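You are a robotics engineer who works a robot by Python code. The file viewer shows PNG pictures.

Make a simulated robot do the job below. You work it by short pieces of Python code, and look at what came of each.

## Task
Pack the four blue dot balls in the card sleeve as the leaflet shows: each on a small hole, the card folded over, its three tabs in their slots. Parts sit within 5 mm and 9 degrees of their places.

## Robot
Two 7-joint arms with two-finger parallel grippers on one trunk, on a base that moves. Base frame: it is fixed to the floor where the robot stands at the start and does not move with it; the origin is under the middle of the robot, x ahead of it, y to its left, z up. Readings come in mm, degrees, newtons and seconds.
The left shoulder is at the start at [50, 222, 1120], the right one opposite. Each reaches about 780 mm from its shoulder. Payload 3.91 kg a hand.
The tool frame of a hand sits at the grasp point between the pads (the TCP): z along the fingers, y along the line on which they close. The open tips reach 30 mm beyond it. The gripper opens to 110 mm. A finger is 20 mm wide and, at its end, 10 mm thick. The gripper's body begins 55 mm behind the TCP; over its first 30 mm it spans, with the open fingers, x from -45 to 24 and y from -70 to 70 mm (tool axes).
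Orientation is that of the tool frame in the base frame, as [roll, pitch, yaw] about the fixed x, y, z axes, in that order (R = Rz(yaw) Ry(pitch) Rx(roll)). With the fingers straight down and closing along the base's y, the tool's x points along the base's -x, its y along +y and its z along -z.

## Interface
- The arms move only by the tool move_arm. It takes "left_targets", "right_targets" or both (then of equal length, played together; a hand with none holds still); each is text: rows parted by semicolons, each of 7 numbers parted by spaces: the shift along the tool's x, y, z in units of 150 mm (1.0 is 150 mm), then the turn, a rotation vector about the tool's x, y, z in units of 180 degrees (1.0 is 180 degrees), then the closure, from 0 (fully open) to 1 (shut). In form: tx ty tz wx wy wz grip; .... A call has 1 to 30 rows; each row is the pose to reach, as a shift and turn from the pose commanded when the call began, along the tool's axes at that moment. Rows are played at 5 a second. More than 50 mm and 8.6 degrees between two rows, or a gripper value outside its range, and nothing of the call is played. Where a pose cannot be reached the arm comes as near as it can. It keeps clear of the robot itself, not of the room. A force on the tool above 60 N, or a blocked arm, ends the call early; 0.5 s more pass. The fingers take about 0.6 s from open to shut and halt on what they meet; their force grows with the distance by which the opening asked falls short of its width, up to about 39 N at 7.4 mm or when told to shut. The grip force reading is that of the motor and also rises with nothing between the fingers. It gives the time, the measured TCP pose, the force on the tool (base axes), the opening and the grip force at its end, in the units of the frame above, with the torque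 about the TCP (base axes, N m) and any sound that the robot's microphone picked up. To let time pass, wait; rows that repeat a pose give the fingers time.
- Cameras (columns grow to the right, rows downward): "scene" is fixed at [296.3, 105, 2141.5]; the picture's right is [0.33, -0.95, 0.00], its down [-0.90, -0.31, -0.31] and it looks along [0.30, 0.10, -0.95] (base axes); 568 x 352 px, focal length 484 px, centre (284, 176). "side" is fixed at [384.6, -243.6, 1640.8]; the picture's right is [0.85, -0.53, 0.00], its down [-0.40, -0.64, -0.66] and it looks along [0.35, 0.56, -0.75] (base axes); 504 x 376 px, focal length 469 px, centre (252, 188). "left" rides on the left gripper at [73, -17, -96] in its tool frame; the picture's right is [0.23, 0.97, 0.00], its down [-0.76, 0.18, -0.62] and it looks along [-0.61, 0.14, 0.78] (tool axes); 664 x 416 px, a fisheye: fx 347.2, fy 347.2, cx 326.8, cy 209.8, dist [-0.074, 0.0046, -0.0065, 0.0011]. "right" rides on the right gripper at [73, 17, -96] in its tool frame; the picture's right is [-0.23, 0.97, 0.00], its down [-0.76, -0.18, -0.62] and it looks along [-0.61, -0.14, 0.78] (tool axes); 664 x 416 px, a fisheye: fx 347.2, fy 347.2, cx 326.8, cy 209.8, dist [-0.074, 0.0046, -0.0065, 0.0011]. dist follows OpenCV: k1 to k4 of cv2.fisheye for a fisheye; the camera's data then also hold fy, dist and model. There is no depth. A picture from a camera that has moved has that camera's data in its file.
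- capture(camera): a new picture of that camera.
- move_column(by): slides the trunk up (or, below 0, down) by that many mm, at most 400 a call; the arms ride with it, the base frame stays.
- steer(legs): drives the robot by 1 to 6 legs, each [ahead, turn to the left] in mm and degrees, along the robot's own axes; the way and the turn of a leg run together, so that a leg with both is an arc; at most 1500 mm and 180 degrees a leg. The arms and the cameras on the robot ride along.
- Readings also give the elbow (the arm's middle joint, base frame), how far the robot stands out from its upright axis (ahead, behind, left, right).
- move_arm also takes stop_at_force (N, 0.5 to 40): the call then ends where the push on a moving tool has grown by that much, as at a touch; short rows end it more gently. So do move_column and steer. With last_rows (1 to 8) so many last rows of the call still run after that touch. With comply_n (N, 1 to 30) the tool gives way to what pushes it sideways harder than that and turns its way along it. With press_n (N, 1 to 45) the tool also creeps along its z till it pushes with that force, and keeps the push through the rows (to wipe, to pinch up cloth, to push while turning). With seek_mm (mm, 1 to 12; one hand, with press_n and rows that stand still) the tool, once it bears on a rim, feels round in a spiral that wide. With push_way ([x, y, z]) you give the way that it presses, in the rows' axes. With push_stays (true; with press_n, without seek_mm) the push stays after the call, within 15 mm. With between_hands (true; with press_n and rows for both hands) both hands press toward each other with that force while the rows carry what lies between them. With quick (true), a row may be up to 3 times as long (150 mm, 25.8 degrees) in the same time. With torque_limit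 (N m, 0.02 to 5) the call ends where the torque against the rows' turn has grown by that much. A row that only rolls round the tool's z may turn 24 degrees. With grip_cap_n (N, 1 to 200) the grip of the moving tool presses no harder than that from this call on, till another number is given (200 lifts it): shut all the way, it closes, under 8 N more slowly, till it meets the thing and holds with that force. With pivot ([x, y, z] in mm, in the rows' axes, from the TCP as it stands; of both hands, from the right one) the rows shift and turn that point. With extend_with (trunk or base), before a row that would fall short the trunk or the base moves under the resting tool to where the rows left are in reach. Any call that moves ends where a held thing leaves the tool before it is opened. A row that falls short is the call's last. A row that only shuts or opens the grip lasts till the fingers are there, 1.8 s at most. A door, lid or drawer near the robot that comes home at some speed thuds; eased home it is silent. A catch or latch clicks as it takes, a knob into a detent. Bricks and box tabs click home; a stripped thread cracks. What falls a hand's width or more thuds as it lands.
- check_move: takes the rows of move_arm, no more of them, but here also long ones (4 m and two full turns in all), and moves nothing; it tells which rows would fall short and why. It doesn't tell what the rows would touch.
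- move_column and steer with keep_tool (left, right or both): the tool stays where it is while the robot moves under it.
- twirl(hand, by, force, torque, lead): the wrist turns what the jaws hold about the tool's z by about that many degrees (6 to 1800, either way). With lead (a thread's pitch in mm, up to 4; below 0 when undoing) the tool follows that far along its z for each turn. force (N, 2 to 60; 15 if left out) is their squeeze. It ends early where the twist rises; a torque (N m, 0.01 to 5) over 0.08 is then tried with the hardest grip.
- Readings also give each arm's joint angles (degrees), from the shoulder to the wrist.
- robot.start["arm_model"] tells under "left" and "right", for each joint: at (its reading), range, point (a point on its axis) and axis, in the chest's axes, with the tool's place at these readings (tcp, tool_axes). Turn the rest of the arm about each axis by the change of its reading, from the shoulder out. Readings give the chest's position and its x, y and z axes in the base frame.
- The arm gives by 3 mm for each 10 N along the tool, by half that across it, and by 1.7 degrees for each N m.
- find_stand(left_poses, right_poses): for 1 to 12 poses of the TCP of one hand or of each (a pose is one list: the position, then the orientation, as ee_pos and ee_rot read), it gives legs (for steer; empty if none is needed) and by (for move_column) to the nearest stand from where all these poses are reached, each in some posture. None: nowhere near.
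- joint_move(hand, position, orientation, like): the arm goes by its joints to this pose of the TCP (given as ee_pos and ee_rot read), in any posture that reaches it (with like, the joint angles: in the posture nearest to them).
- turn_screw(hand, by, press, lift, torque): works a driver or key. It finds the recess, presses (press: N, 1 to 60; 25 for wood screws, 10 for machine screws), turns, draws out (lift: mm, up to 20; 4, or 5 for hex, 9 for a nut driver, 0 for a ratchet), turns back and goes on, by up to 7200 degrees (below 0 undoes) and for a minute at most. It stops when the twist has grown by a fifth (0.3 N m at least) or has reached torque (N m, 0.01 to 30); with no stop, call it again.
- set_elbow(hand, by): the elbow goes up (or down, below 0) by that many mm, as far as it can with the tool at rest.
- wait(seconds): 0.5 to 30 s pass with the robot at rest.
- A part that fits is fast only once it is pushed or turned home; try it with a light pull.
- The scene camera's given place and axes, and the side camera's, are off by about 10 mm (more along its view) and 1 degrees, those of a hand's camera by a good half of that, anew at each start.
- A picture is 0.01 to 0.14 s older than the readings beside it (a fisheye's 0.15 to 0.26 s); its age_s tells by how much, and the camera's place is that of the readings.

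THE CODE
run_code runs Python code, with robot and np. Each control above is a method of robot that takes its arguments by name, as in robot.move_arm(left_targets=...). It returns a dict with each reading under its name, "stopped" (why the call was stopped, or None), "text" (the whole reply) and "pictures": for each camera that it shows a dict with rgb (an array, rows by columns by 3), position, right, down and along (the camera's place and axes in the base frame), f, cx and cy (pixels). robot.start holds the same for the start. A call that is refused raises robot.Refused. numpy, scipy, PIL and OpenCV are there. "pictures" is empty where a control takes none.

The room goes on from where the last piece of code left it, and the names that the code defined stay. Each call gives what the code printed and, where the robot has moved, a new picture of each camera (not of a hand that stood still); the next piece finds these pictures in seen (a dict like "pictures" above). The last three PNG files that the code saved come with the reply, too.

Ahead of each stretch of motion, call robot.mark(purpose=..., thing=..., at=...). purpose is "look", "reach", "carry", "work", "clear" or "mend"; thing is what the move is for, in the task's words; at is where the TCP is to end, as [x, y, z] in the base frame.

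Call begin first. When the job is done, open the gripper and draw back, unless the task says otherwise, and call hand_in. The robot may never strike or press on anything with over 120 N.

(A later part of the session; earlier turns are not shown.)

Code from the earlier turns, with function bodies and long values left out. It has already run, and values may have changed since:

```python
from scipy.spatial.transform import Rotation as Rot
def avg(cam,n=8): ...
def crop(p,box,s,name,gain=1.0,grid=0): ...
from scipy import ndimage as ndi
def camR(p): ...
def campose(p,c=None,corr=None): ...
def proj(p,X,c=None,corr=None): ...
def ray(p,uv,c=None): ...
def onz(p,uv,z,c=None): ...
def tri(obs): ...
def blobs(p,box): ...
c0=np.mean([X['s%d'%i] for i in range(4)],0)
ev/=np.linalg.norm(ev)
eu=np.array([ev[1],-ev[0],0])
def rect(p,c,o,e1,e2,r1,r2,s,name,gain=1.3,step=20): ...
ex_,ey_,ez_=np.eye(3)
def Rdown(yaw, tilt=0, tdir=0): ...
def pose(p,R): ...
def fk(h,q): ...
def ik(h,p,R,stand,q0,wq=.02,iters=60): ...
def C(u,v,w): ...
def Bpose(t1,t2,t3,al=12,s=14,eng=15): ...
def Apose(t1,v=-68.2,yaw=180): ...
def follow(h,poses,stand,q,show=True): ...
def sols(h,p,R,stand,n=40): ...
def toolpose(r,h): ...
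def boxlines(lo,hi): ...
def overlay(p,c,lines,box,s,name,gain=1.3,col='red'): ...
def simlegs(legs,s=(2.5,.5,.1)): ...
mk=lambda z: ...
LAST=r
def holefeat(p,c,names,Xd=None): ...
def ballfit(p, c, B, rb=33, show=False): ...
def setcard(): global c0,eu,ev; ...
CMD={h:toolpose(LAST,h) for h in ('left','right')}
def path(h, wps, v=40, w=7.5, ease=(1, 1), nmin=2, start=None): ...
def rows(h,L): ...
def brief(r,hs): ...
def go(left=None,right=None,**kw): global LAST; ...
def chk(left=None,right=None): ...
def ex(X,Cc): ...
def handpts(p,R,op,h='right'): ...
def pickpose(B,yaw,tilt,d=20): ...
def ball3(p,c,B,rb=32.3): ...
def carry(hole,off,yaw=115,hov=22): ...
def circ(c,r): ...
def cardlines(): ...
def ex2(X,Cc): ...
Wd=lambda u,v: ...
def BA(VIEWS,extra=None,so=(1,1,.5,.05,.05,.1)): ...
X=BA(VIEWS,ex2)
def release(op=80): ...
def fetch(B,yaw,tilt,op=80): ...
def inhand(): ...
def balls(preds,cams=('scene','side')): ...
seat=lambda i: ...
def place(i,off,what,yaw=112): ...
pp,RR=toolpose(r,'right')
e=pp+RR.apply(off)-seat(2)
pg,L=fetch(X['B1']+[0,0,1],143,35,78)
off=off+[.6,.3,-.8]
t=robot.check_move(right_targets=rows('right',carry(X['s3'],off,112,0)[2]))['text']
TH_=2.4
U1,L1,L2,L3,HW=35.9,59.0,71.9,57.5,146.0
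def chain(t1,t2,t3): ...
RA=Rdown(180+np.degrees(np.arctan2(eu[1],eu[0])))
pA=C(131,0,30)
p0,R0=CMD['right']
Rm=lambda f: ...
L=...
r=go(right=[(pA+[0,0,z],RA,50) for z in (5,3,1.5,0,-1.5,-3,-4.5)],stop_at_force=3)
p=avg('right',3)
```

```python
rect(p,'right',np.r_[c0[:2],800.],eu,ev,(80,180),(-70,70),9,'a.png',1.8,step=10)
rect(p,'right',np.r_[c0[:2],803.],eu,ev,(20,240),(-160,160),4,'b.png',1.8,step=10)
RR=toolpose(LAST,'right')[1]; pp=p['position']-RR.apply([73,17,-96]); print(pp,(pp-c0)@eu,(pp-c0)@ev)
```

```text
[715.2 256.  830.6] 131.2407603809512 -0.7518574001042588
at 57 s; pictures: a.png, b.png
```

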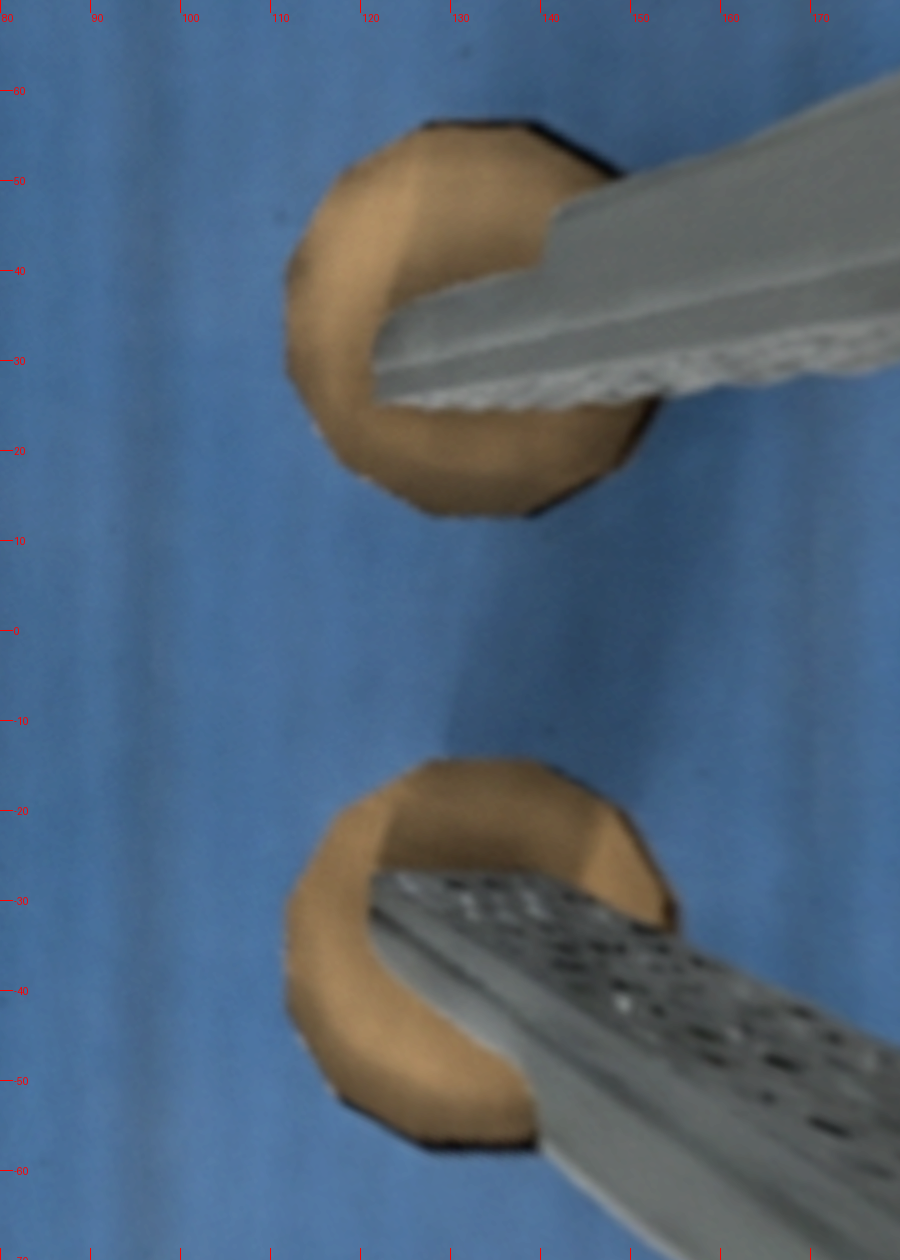

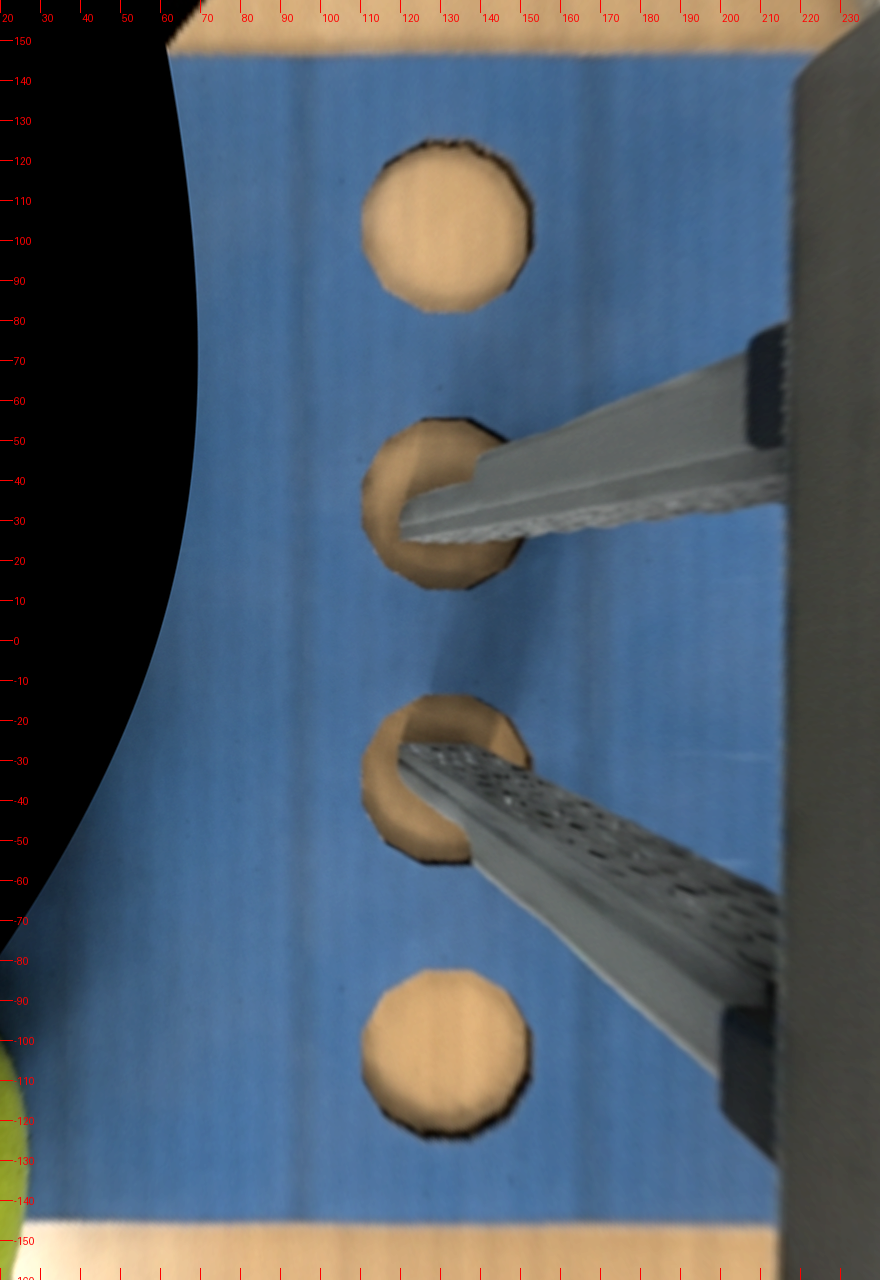

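```python
ZT=800.8; TH_=2.0
def Bpose(t1,t2,t3,al=10,s=15,eng=15):
    h1,h2,h3,d=chain(t1,t2,t3); r=d[0]*eu+d[1]*ez_; a=np.radians(al)
    z=-ev*np.cos(a)+r*np.sin(a); x=-r*np.cos(a)-ev*np.sin(a); g=h3+s*d
    return C(g[0],HW,g[1])+z*(eng-30),Rot.from_matrix(np.c_[x,np.cross(z,x),z])
def getstand():
    a=LAST['chest axes'][0]; return tuple(LAST['chest position'])+(np.degrees(np.arctan2(a[1],a[0])),)
stand=getstand(); print(stand); qL=np.array(LAST['left_joint angles'])
def fkw(h,q,stand):
    Rc=Rot.from_euler('z',stand[3],degrees=True); t,Rr,pts,_=fk(h,q); return Rc.apply(t)+stand[:3],Rc*Rot.from_matrix(Rr),Rc.apply(pts)+stand[:3]
LP=np.array([X['LBL']+a*(X['LBR']-X['LBL'])+b*(X['LTL']-X['LBL']) for a in np.linspace(0,1,30) for b in np.linspace(0,1,20)])
from scipy.spatial import cKDTree
LT=cKDTree(LP)
for a in [(40,0,0),(50,0,0),(60,0,0),(90,0,0),(90,45,0),(90,65,30),(90,75,15),(90,80,60),(90,90,90)]:
    pb,Rb=Bpose(*a); H=handpts(pb,Rb,30 if a[0]<70 else 2,'left')
    print(a,pb,{k:round(v[:,2].min()-ZT) for k,v in H.items()},'leaflet',round(LT.query(np.concatenate(list(H.values())))[0].min()))
pb,Rb=Bpose(50,0,0)
for dp in ([-40,90,100],[-80,130,130]):
  pv=pb+dp
  for q0 in ([80,40,-100,90,10,55,100],[40,35,-55,90,150,-55,-50]):
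    q1,err,el,mg=ik('left',pv,Rb,stand,q0); print(pv,np.round(q1),err,el)
    for f in np.linspace(0,1,9):
        t,Rr,pts=fkw('left',qL+(q1-qL)*f,stand); Q=np.concatenate(list(handpts(t,Rr,110,'left').values()))
        print('   ',np.round(t),'el',np.round(pts[3]),'wr',np.round(pts[5]),'zmin',round(Q[:,2].min()-ZT),'leaflet',round(LT.query(Q)[0].min()))
print(robot.check_move(left_targets=rows('left',path('left',[(pb+[0,50,20],Rb,30)])))['text'])
```

```text
(230.5, 367.8, 1028.5, np.float64(2.7396643028491274))
(40, 0, 0) [735.8 416.8 893.9] {'f+': 58, 'body': 23, 'motor': 81, 'cam': 16, 'wrist': 9, 'f-': 92} leaflet 20
(50, 0, 0) [718.2 417.5 911.6] {'f+': 77, 'body': 42, 'motor': 101, 'cam': 19, 'wrist': 21, 'f-': 106} leaflet 42
(60, 0, 0) [697.7 418.3 925.9] {'f+': 93, 'body': 60, 'motor': 119, 'cam': 21, 'wrist': 34, 'f-': 116} leaflet 67
(90, 0, 0) [626.1 421.  945.1] {'f+': 125, 'body': 102, 'motor': 149, 'cam': 24, 'wrist': 63, 'f-': 125} leaflet 104
(90, 45, 0) [566.6 423.3 920.4] {'f+': 107, 'body': 50, 'motor': 109, 'cam': 8, 'wrist': 32, 'f-': 95} leaflet 131
(90, 65, 30) [548.7 424.  890.1] {'f+': 89, 'body': 31, 'motor': 67, 'cam': 58, 'wrist': 46, 'f-': 72} leaflet 127
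(90, 75, 15) [544.3 424.2 879.4] {'f+': 80, 'body': 22, 'motor': 59, 'cam': 41, 'wrist': 37, 'f-': 63} leaflet 127
(90, 80, 60) [547.4 424.  863.8] {'f+': 52, 'body': 16, 'motor': 25, 'cam': 97, 'wrist': 19, 'f-': 44} leaflet 153
(90, 90, 90) [554.3 423.8 848.4] {'f+': 33, 'body': 34, 'motor': 15, 'cam': 124, 'wrist': 25, 'f-': 33} leaflet 164
[ 678.2  507.5 1011.6] [ 90.  60. -98.  99.  15.  52. 114.] 0.00011764858211861397 [ 422.6  848.3 1026.6]
    [651. 740. 941.] el [ 379.  828. 1175.] wr [ 651.  740. 1131.] zmin 110 leaflet 140
    [675. 836. 955.] el [ 323.  853. 1163.] wr [ 608.  818. 1132.] zmin 120 leaflet 161
    [687. 905. 961.] el [ 282.  872. 1132.] wr [ 570.  873. 1107.] zmin 117 leaflet 213
    [704. 931. 959.] el [ 262.  884. 1089.] wr [ 549.  900. 1064.] zmin 105 leaflet 232
    [734. 906. 958.] el [ 266.  890. 1044.] wr [ 553.  896. 1017.] zmin 99 leaflet 201
    [765. 831. 971.] el [ 292.  889. 1009.] wr [578. 864. 981.] zmin 109 leaflet 132
    [774. 720. 996.] el [333. 881. 992.] wr [612. 814. 965.] zmin 99 leaflet 63
    [ 744.  599. 1016.] el [380. 868. 998.] wr [643. 753. 969.] zmin 100 leaflet 62
    [ 678.  508. 1012.] el [ 423.  848. 1027.] wr [664. 695. 986.] zmin 119 leaflet 123
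[ 678.2  507.5 1011.6] [ 43.  46. -32.  99. 145. -57. -28.] 1.9728850575367755e-06 [418.2 807.1 884.4]
    [651. 740. 941.] el [ 379.  828. 1175.] wr [ 651.  740. 1131.] zmin 110 leaflet 140
    [635. 772. 944.] el [ 333.  856. 1151.] wr [ 617.  805. 1130.] zmin 101 leaflet 164
    [625. 786. 937.] el [ 299.  877. 1113.] wr [ 586.  853. 1110.] zmin 83 leaflet 178
    [625. 779. 926.] el [ 279.  888. 1065.] wr [ 567.  880. 1077.] zmin 63 leaflet 181
    [634. 754. 919.] el [ 277.  890. 1014.] wr [ 565.  885. 1037.] zmin 51 leaflet 172
    [651. 711. 921.] el [293. 883. 964.] wr [ 578.  867. 1001.] zmin 53 leaflet 117
    [669. 653. 937.] el [324. 866. 923.] wr [605. 827. 978.] zmin 73 leaflet 77
    [681. 584. 968.] el [368. 840. 896.] wr [637. 769. 972.] zmin 103 leaflet 94
    [ 678.  508. 1012.] el [418. 807. 884.] wr [664. 695. 986.] zmin 119 leaflet 123
[ 638.2  547.5 1041.6] [ 95.  71. -99. 107.  13.  54. 120.] 1.8989684825242034e-05 [ 370.9  872.7 1036.1]
    [651. 740. 941.] el [ 379.  828. 1175.] wr [ 651.  740. 1131.] zmin 110 leaflet 140
    [677. 831. 962.] el [ 324.  849. 1170.] wr [ 608.  809. 1138.] zmin 128 leaflet 157
    [690. 896. 981.] el [ 280.  866. 1145.] wr [ 568.  860. 1122.] zmin 138 leaflet 206
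    [703. 922. 992.] el [ 255.  879. 1109.] wr [ 543.  888. 1089.] zmin 141 leaflet 226
    [ 723.  900. 1002.] el [ 251.  887. 1069.] wr [ 539.  890. 1051.] zmin 146 leaflet 206
    [ 741.  834. 1019.] el [ 267.  890. 1036.] wr [ 554.  869. 1019.] zmin 149 leaflet 164
    [ 739.  735. 1041.] el [ 298.  889. 1016.] wr [ 580.  831. 1003.] zmin 136 leaflet 101
    [ 703.  628. 1054.] el [ 335.  883. 1016.] wr [ 606.  783. 1003.] zmin 134 leaflet 109
    [ 638.  548. 1042.] el [ 371.  873. 1036.] wr [ 624.  735. 1016.] zmin 149 leaflet 164
[ 638.2  547.5 1041.6] [ 36.  52. -18. 107. 147. -61. -21.] 4.2206486581547775e-06 [383.8 828.2 886.1]
    [651. 740. 941.] el [ 379.  828. 1175.] wr [ 651.  740. 1131.] zmin 110 leaflet 140
    [635. 762. 946.] el [ 337.  855. 1154.] wr [ 619.  795. 1133.] zmin 104 leaflet 163
    [624. 769. 945.] el [ 303.  874. 1120.] wr [ 590.  835. 1119.] zmin 91 leaflet 179
    [620. 760. 942.] el [ 282.  886. 1077.] wr [ 569.  860. 1095.] zmin 80 leaflet 187
    [623. 737. 942.] el [ 275.  890. 1029.] wr [ 561.  867. 1066.] zmin 75 leaflet 175
    [632. 702. 951.] el [284. 886. 982.] wr [ 566.  857. 1038.] zmin 82 leaflet 138
    [640. 657. 970.] el [306. 875. 940.] wr [ 581.  831. 1017.] zmin 105 leaflet 119
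    [ 644.  604. 1001.] el [341. 855. 907.] wr [ 603.  789. 1009.] zmin 137 leaflet 137
    [ 638.  548. 1042.] el [384. 828. 886.] wr [ 624.  735. 1016.] zmin 149 leaflet 164
left hand would fall short: row 11, 12, 13, 14, 15, 16 (row 11: joint 1, 5 at its end (1 is at the shoulder); short by 16.0 mm and 6.0 degrees; another posture of the arm reaches the last pose; with extend_with the robot looks for a place from which the rows are in reach)
at 57 s; pictures: scene, side
```

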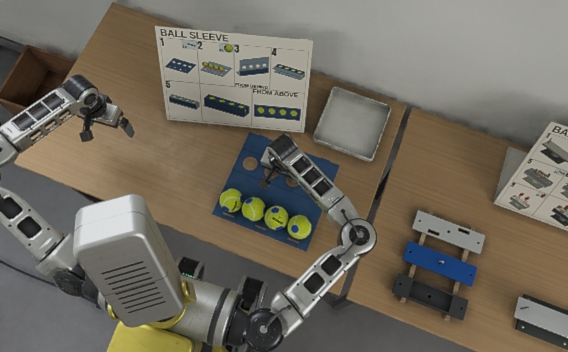

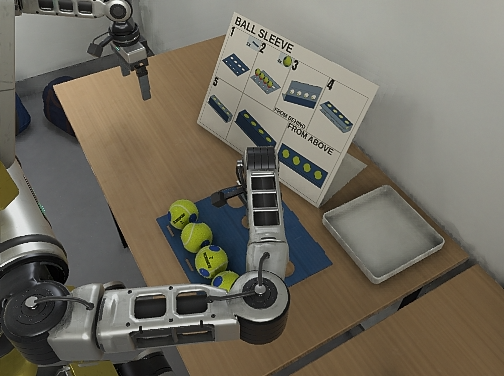

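```python
pb,Rb=Bpose(50,0,0,s=17)
pv=np.array([660,520,1010.]); q1,err,el,mg=ik('left',pv,Rb,stand,[88,60,-95,100,12,54,114]); print(q1,el)
robot.mark(purpose='reach',thing='card, left end of the wall with the tabs',at=pb.tolist())
try:
    r=robot.joint_move(hand='left',position=pv.tolist(),orientation=Rb.as_euler('xyz',degrees=True).tolist(),like=q1.tolist()); LAST=r
    CMD['left']=(pv,Rb); brief(r,['left','right']); print(r['chest position'])
except robot.Refused as e: print('refused',e)
```

```text
[ 87.8  64.6 -95.5 103.   12.9  51.8 115.2] [ 402.7  859.1 1021. ]
left t 63.2 pos [ 660.1  521.4 1008.6] err [ 0.1  1.4 -1.4] [-0.1 -0.2 -0. ] F [0.6, 0.5, -0.1] T [0.02, 0.04, -0.02] open 110.0 0.1 q [ 85.  65. -92. 103.  11.  52. 116.] el [ 402.  860. 1014.]
right t 63.2 pos [715.6 256.6 829.7] err [0. 0. 0.] [0.  0.1 0. ] F [0.0, -0.1, -0.1] T [-0.03, 0.0, 0.0] open 49.8 0.0 q [  88.   33.  -89.   91.  -92.   90. -116.] el [ 557.   11. 1021.]
[230.9, 366.6, 1031.1]
at 63 s; pictures: scene, left, side
```

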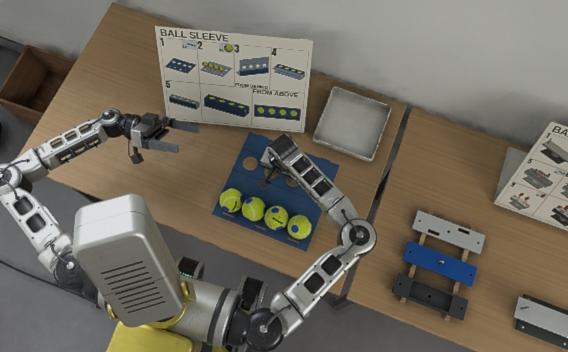

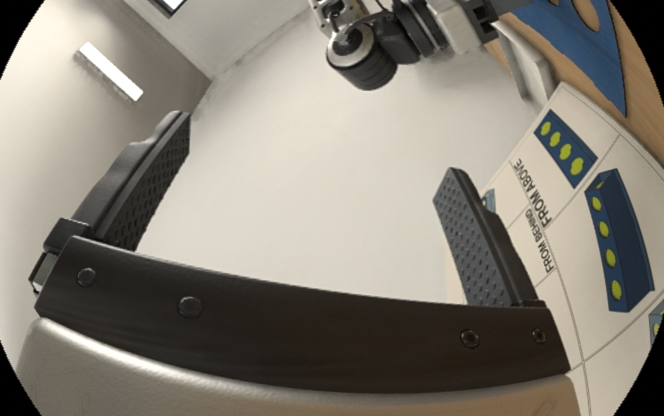

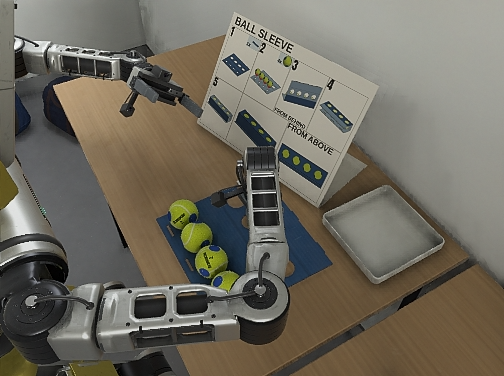

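```python
crop(seen['left'],(480,0,664,330),4,'a.png',1.4)
def fseq(keys,step=7):
    out=[]
    for a,b in zip(keys,keys[1:]):
        a=np.array(a,float); b=np.array(b,float); n=int(np.ceil(max(abs((b-a).sum()),abs(b-a).max())/step))
        out+=[a+(b-a)*k/n for k in range(1,n+1)]
    return out
chk(left=[Bpose(50,0,0)+(30,)]+[Bpose(*a)+(0,) for a in fseq([(50,0,0),(90,0,0),(90,60,20),(90,80,90),(90,90,90)],10)])
pA0,RA0=CMD['right']
def Apose(t1):
    Q=Rot.from_rotvec(-ev*np.radians(t1)); h=C(U1,0,TH_/2); return h+Q.apply(pA0-h),Q*RA0
chk(right=[Apose(t)+(30,) for t in range(5,61,5)])
p0,R0=CMD['right']
r=go(right=[(p0,R0,50)]*3+[(p0,R0,40),(p0,R0,0),(p0,R0,0)],press_n=4,grip_cap_n=10)
p=avg('right',3); crop(p,(200,70,470,260),5,'b.png',1.7)
```

```text
left hand would fall short: row 20, 21, 22, 23 (row 20: joint 3, 7 at its end (1 is at the shoulder); short by 2.0 mm and 55.0 degrees; another posture of the arm reaches the last pose; with extend_with the robot looks for a place from which the rows are in reach)
every row is in reach
right t 65.8 pos [713.9 255.9 829.9] err [-1.7 -0.7  0.2] [-0.  -0.1  0.2] F [0.0, 0.5, 5.1] T [-0.03, 0.02, 0.02] open 30.2 10.7 q [  88.   33.  -89.   92.  -92.   90. -116.] el [ 558.   15. 1020.]
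   >> left_mean force: [-0.11, -0.05, -0.07]
   >> right_mean force: [-0.3, 0.18, 3.99]
   >> right joints allow a turn about the tool's z of: [290.0, -50.0]
   resync right None
at 66 s; pictures: scene, right, side, a.png, b.png
```

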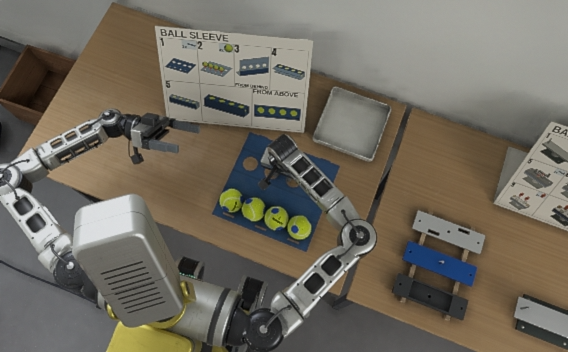

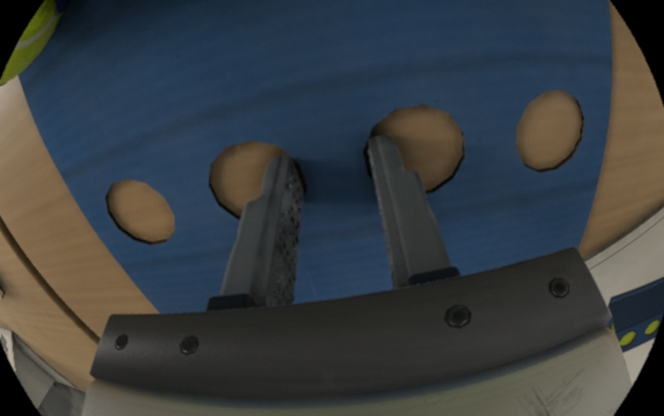

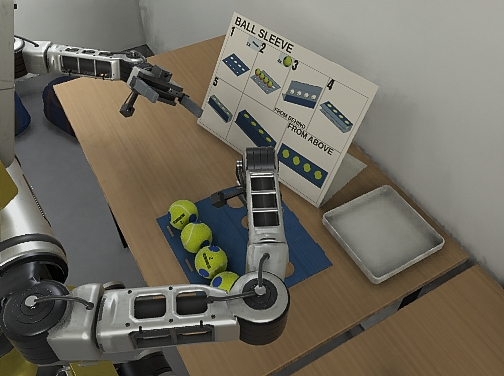

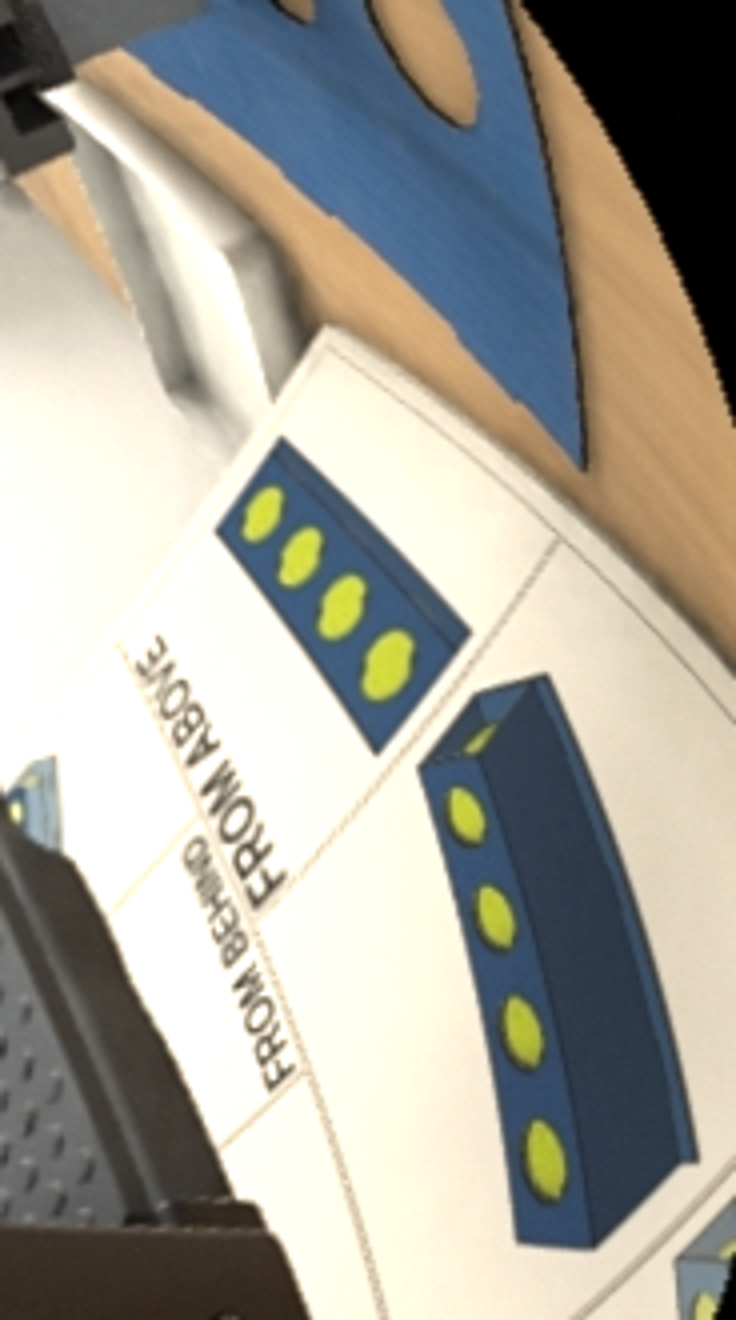

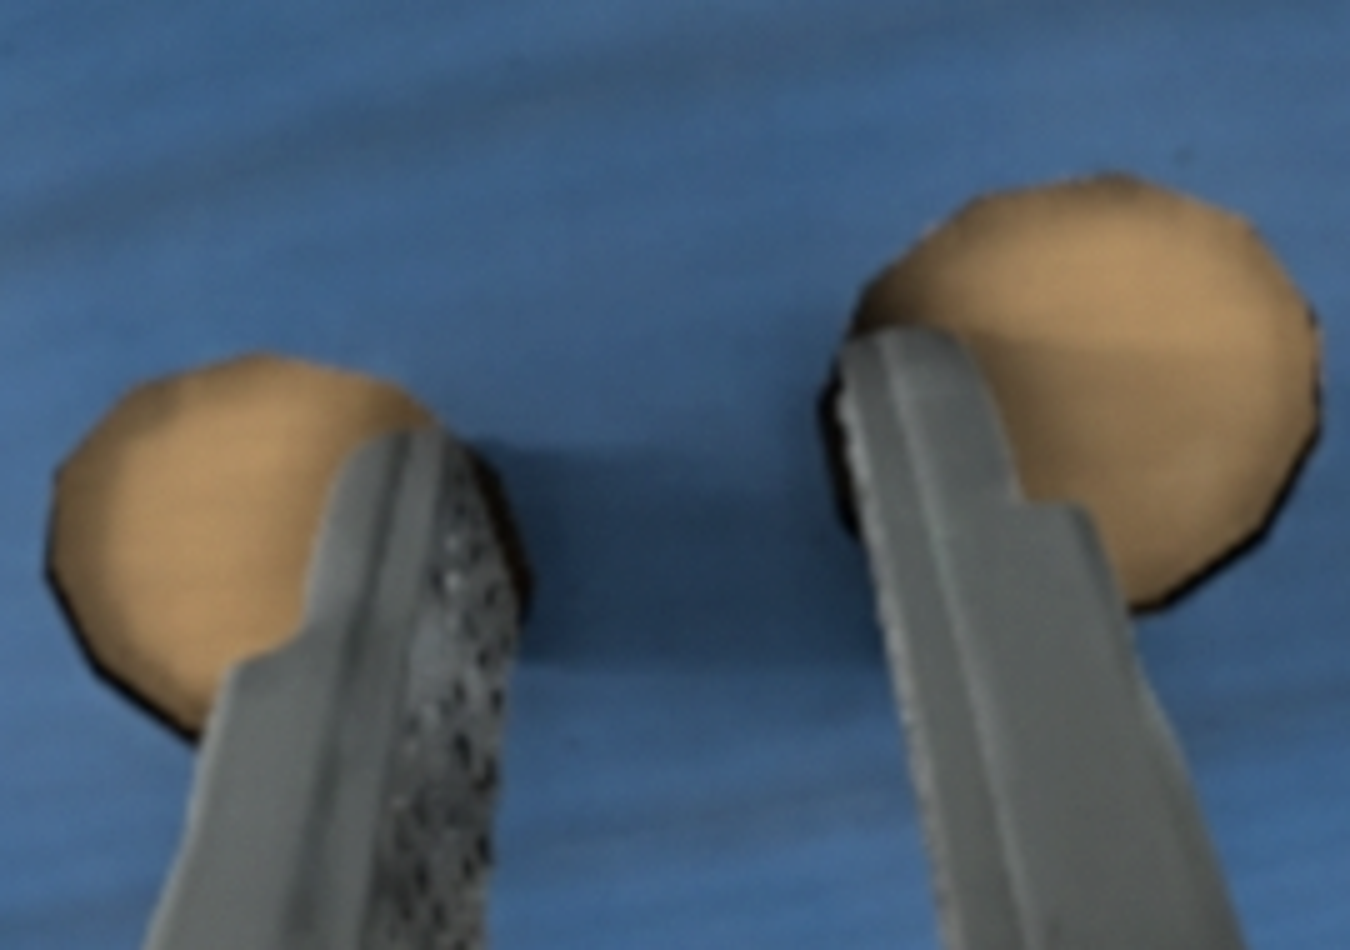

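```python
def rows(h,L):
    p0,R0=CMD[h]; out=[]; prev=np.zeros(3)
    for p,R,g in L:
        w=(R0.inv()*R).as_rotvec(); n=np.linalg.norm(w)
        if n>1e-6:
            w2=w*(n-2*np.pi)/n
            if np.linalg.norm(w2-prev)<np.linalg.norm(w-prev): w=w2
        prev=w; out.append(' '.join('%.5f'%x for x in np.r_[R0.inv().apply(np.array(p)-p0)/150,w/np.pi,np.clip(1-g/110,0,1)]))
    return '; '.join(out)
chk(left=[Bpose(50,0,0)+(30,)]+[Bpose(*a)+(0,) for a in fseq([(50,0,0),(90,0,0),(90,60,20),(90,80,90),(90,90,90)],10)])
pA0=C(131,-.5,29.5); RA0=CMD['right'][1]; CMD['right']=(pA0-[0,0,1.],RA0)
robot.mark(purpose='work',thing='card, folding the back wall up',at=Apose(52)[0].tolist())
r=go(right=[Apose(t)+(0,) for t in (.5,2,4,7,10,13,16,18.5,20)])
def foldlines(t1,t2,t3):
    h1,h2,h3,d=chain(t1,t2,t3); e=h3+L3*d; P_=[np.array([-51.8,1]),h1,h2,h3,e]
    return [[C(q[0],v,q[1]) for a,b in zip(P_,P_[1:]) for q in np.linspace(a,b,8)] for v in (-HW,HW)]+[(C(q[0],-HW,q[1]),C(q[0],HW,q[1])) for q in P_]
ps=avg('side',3); overlay(ps,'side',foldlines(20,0,0),(140,140,345,335),6,'a.png',1.5)
```

```text
every row is in reach
right t 68.0 pos [698.8 255.8 859.7] err [-0.7 -1.  -1.4] [ 0.2  0.4 -0. ] F [-1.6, 0.3, -0.6] T [-0.03, 0.08, 0.04] open 30.3 9.8 q [  91.   40.  -90.  112. -108.   86. -102.] el [ 542.  -13. 1035.]
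   >> right joints allow a turn about the tool's z of: [290.0, -70.0]
at 68 s; pictures: scene, right, side, a.png
```

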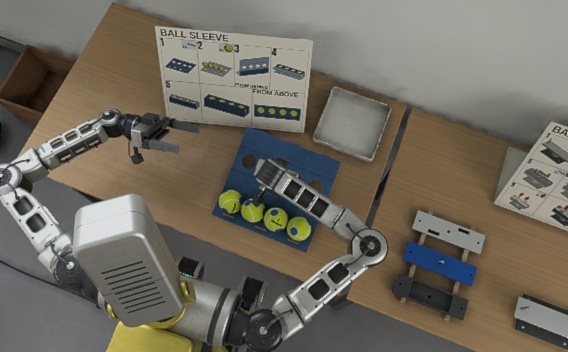

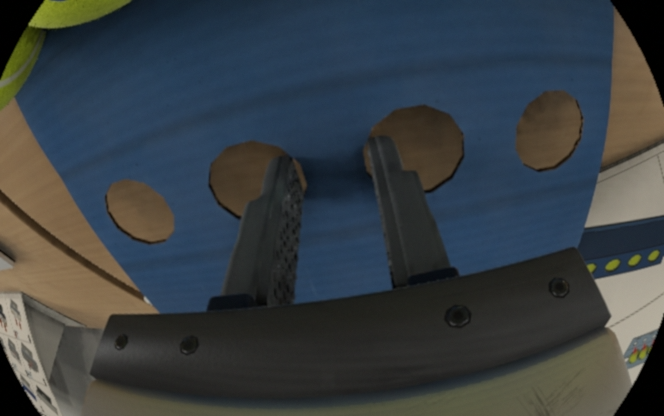

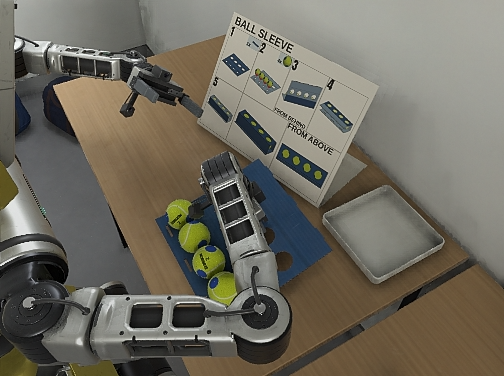

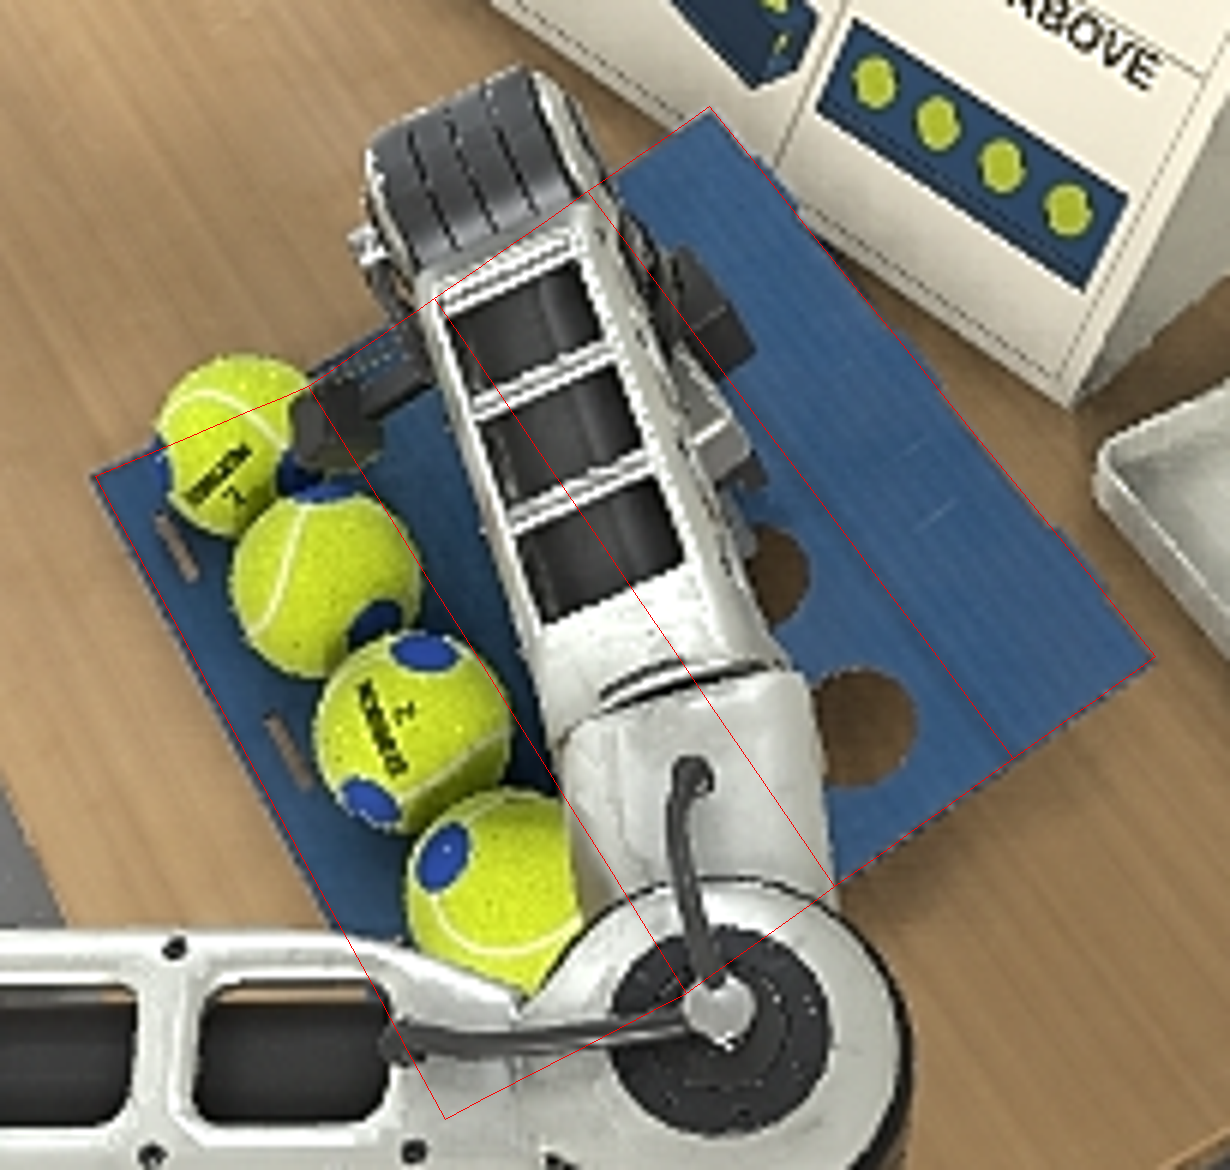

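```python
def uvw(P_): return np.array([(P_-c0)@eu,(P_-c0)@ev,P_[2]-ZT])
def balls3(idx=range(4),du=0,dw=0):
    Pc={c:avg(c,3) for c in ('scene','side')}
    for i in idx:
        B=seat(i)+du*eu+dw*ez_
        try:
            Q,e=tri([(Pc[c],ballfit(Pc[c],c,B),c) for c in Pc]); print(i,uvw(Q),e)
        except Exception as e: print(i,'-')
    return Pc
Pc=balls3(du=-4,dw=4)
r=robot.wait(seconds=1.0); LAST=r; brief(r,['right'])
overlay(Pc['scene'],'scene',foldlines(20,0,0),(200,115,350,260),8,'a.png',1.5)
p=avg('right',3); overlay(p,'right',foldlines(20,0,0),(0,0,664,416),2,'b.png',1.7)
```

```text
0 [ -5.8 100.7  41.6] [np.float64(0.0), np.float64(0.0)]
1 [-5.8 33.4 37.5] [np.float64(0.5), np.float64(0.5)]
2 [ -4.1 -33.   32.9] [np.float64(0.5), np.float64(0.5)]
3 [  -8.6 -104.7   47. ] [np.float64(0.2), np.float64(0.2)]
right t 69.0 pos [698.7 255.8 859.6] err [-0.8 -1.  -1.5] [0.2 0.2 0.2] F [0.3, 0.8, -0.2] T [-0.05, 0.06, 0.03] open 30.3 9.7 q [  91.   40.  -90.  112. -108.   86. -102.] el [ 542.  -13. 1035.]
   >> left_mean force: [0.12, 0.12, 0.1]
   >> right_mean force: [0.17, -0.16, -0.44]
at 69 s; pictures: scene, side, a.png, b.png
```

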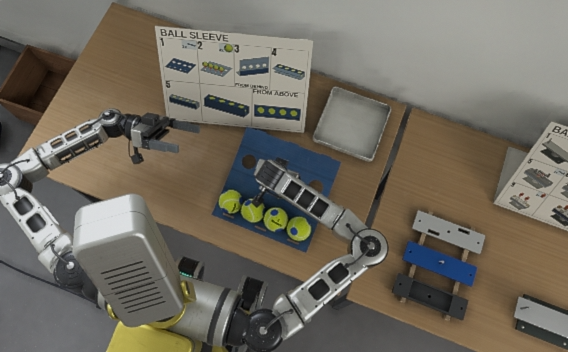

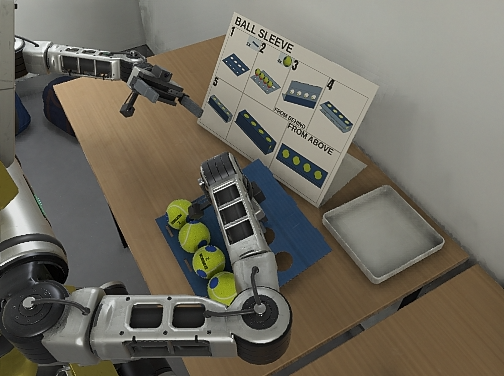

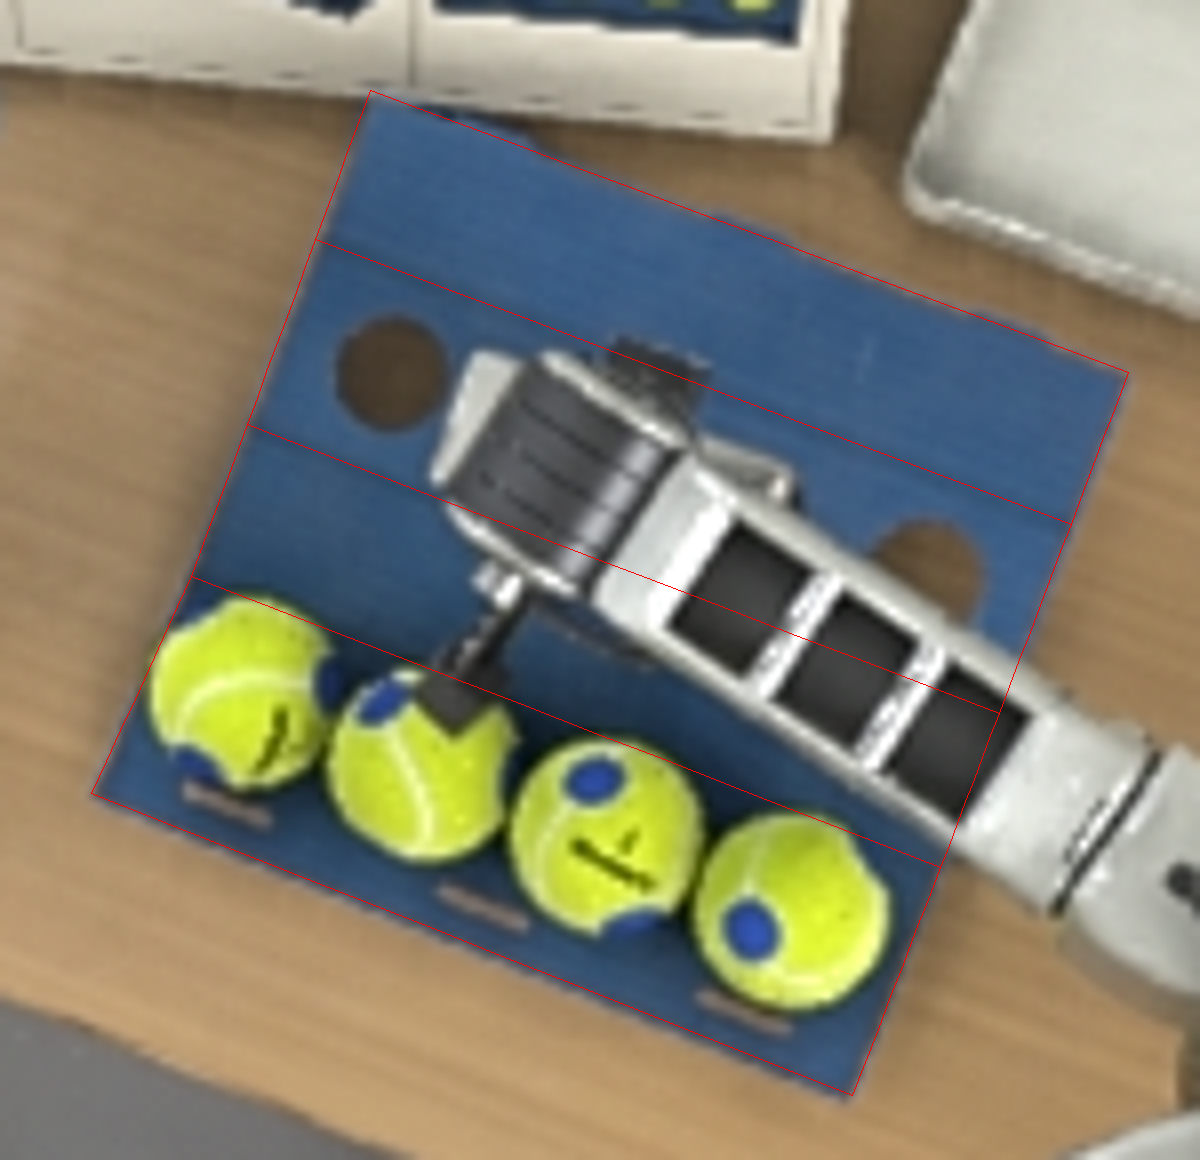

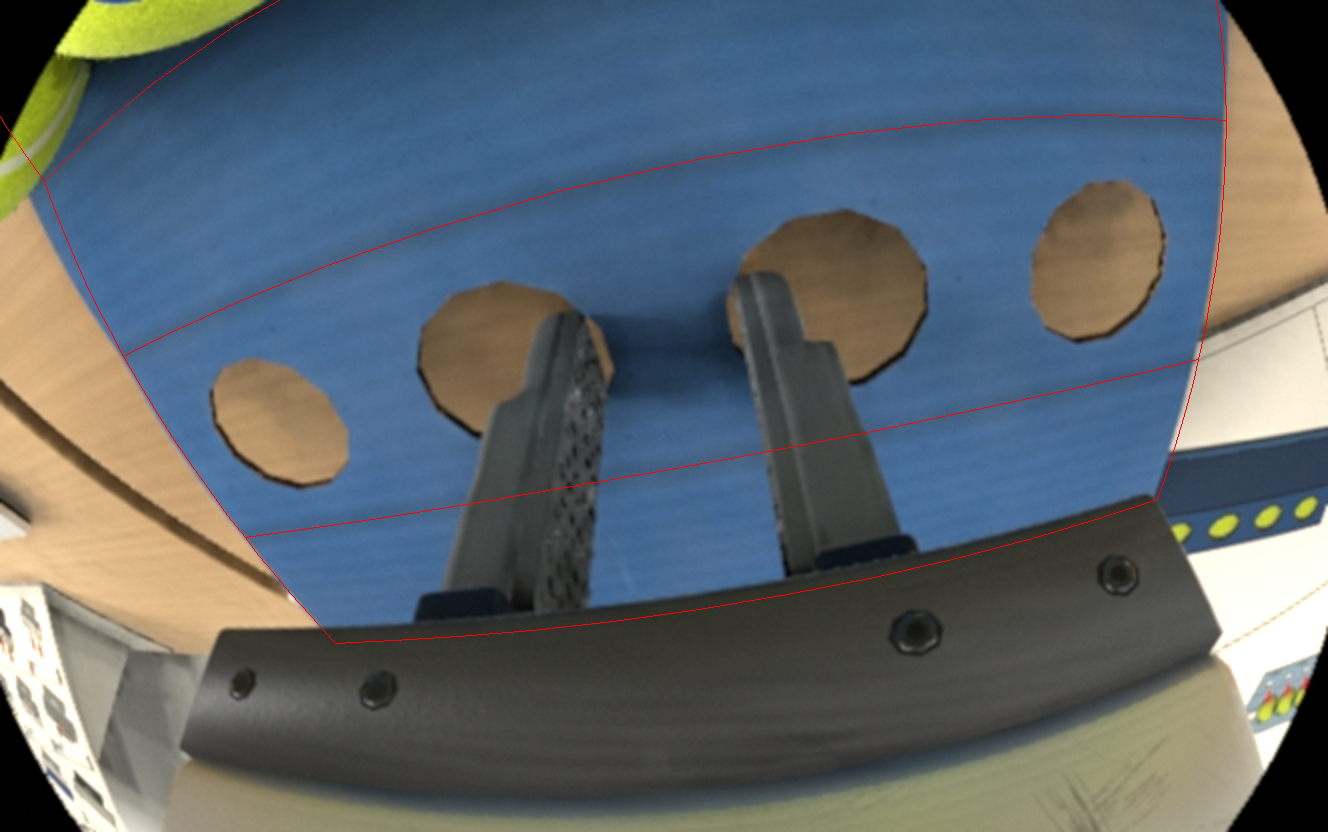

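```python
PR20=p; PC20=Pc
# side view of the card's right end from the hand camera, in the plane v=-146
for nm,v in (('a.png',-145.6),('b.png',146.4)):
    rect(p,'right',C(0,v,0),eu,ez_,(-10,230),(-30,100),6,nm,1.8,step=10)
for v in (-145.6,146.4):
    a,b,arr=rect(p,'right',C(0,v,0),eu,ez_,(20,220),(-20,90),4,None)
    d=arr[...,0].astype(float)-arr[...,2]; out=[]
    for u in range(30,215,10):
        col=d[:,np.argmin(abs(a-u))]; w0=1+(u-U1)*np.tan(np.radians(20)); m=abs(b-w0)<12
        g=np.gradient(ndi.gaussian_filter1d(col,2))*m; out.append((u,round(float(b[g.argmax()]-w0),1)))
    print(v,out)
for i in (2,3):
    try: print(uvw(ball3(p,'right',seat(i)-4*eu+3*ez_,32.6)))
    except Exception as e: print(e)
for c in Pc: holefeat(Pc[c],c,['t0','t1'])
```

```text
-145.6 [(30, -6.7), (40, 1.1), (50, -6.5), (60, -11.6), (70, 10.7), (80, -2.9), (90, 11.9), (100, -7.5), (110, -11.8), (120, 11.8), (130, -10.4), (140, -11.8), (150, 10.6), (160, 7.2), (170, 3.8), (180, -7.8), (190, 9.3), (200, 3.1), (210, 9.0)]
146.4 [(30, 91.0), (40, 87.4), (50, 83.7), (60, 0.9), (70, -11.0), (80, -10.7), (90, -9.6), (100, -7.5), (110, 9.7), (120, 11.5), (130, 11.9), (140, 8.0), (150, 0.8), (160, -7.8), (170, -8.2), (180, 10.9), (190, 2.5), (200, -10.9), (210, 9.5)]
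[ -4.1 -34.7  37.1]
[ -5.5 -93.1  45. ]
t0 0.3 -2.0; t1 -0.5 -2.3; 
t0 0.3 3.5; t1 0.8 -3.9;
at 69 s; pictures: a.png, b.png
```

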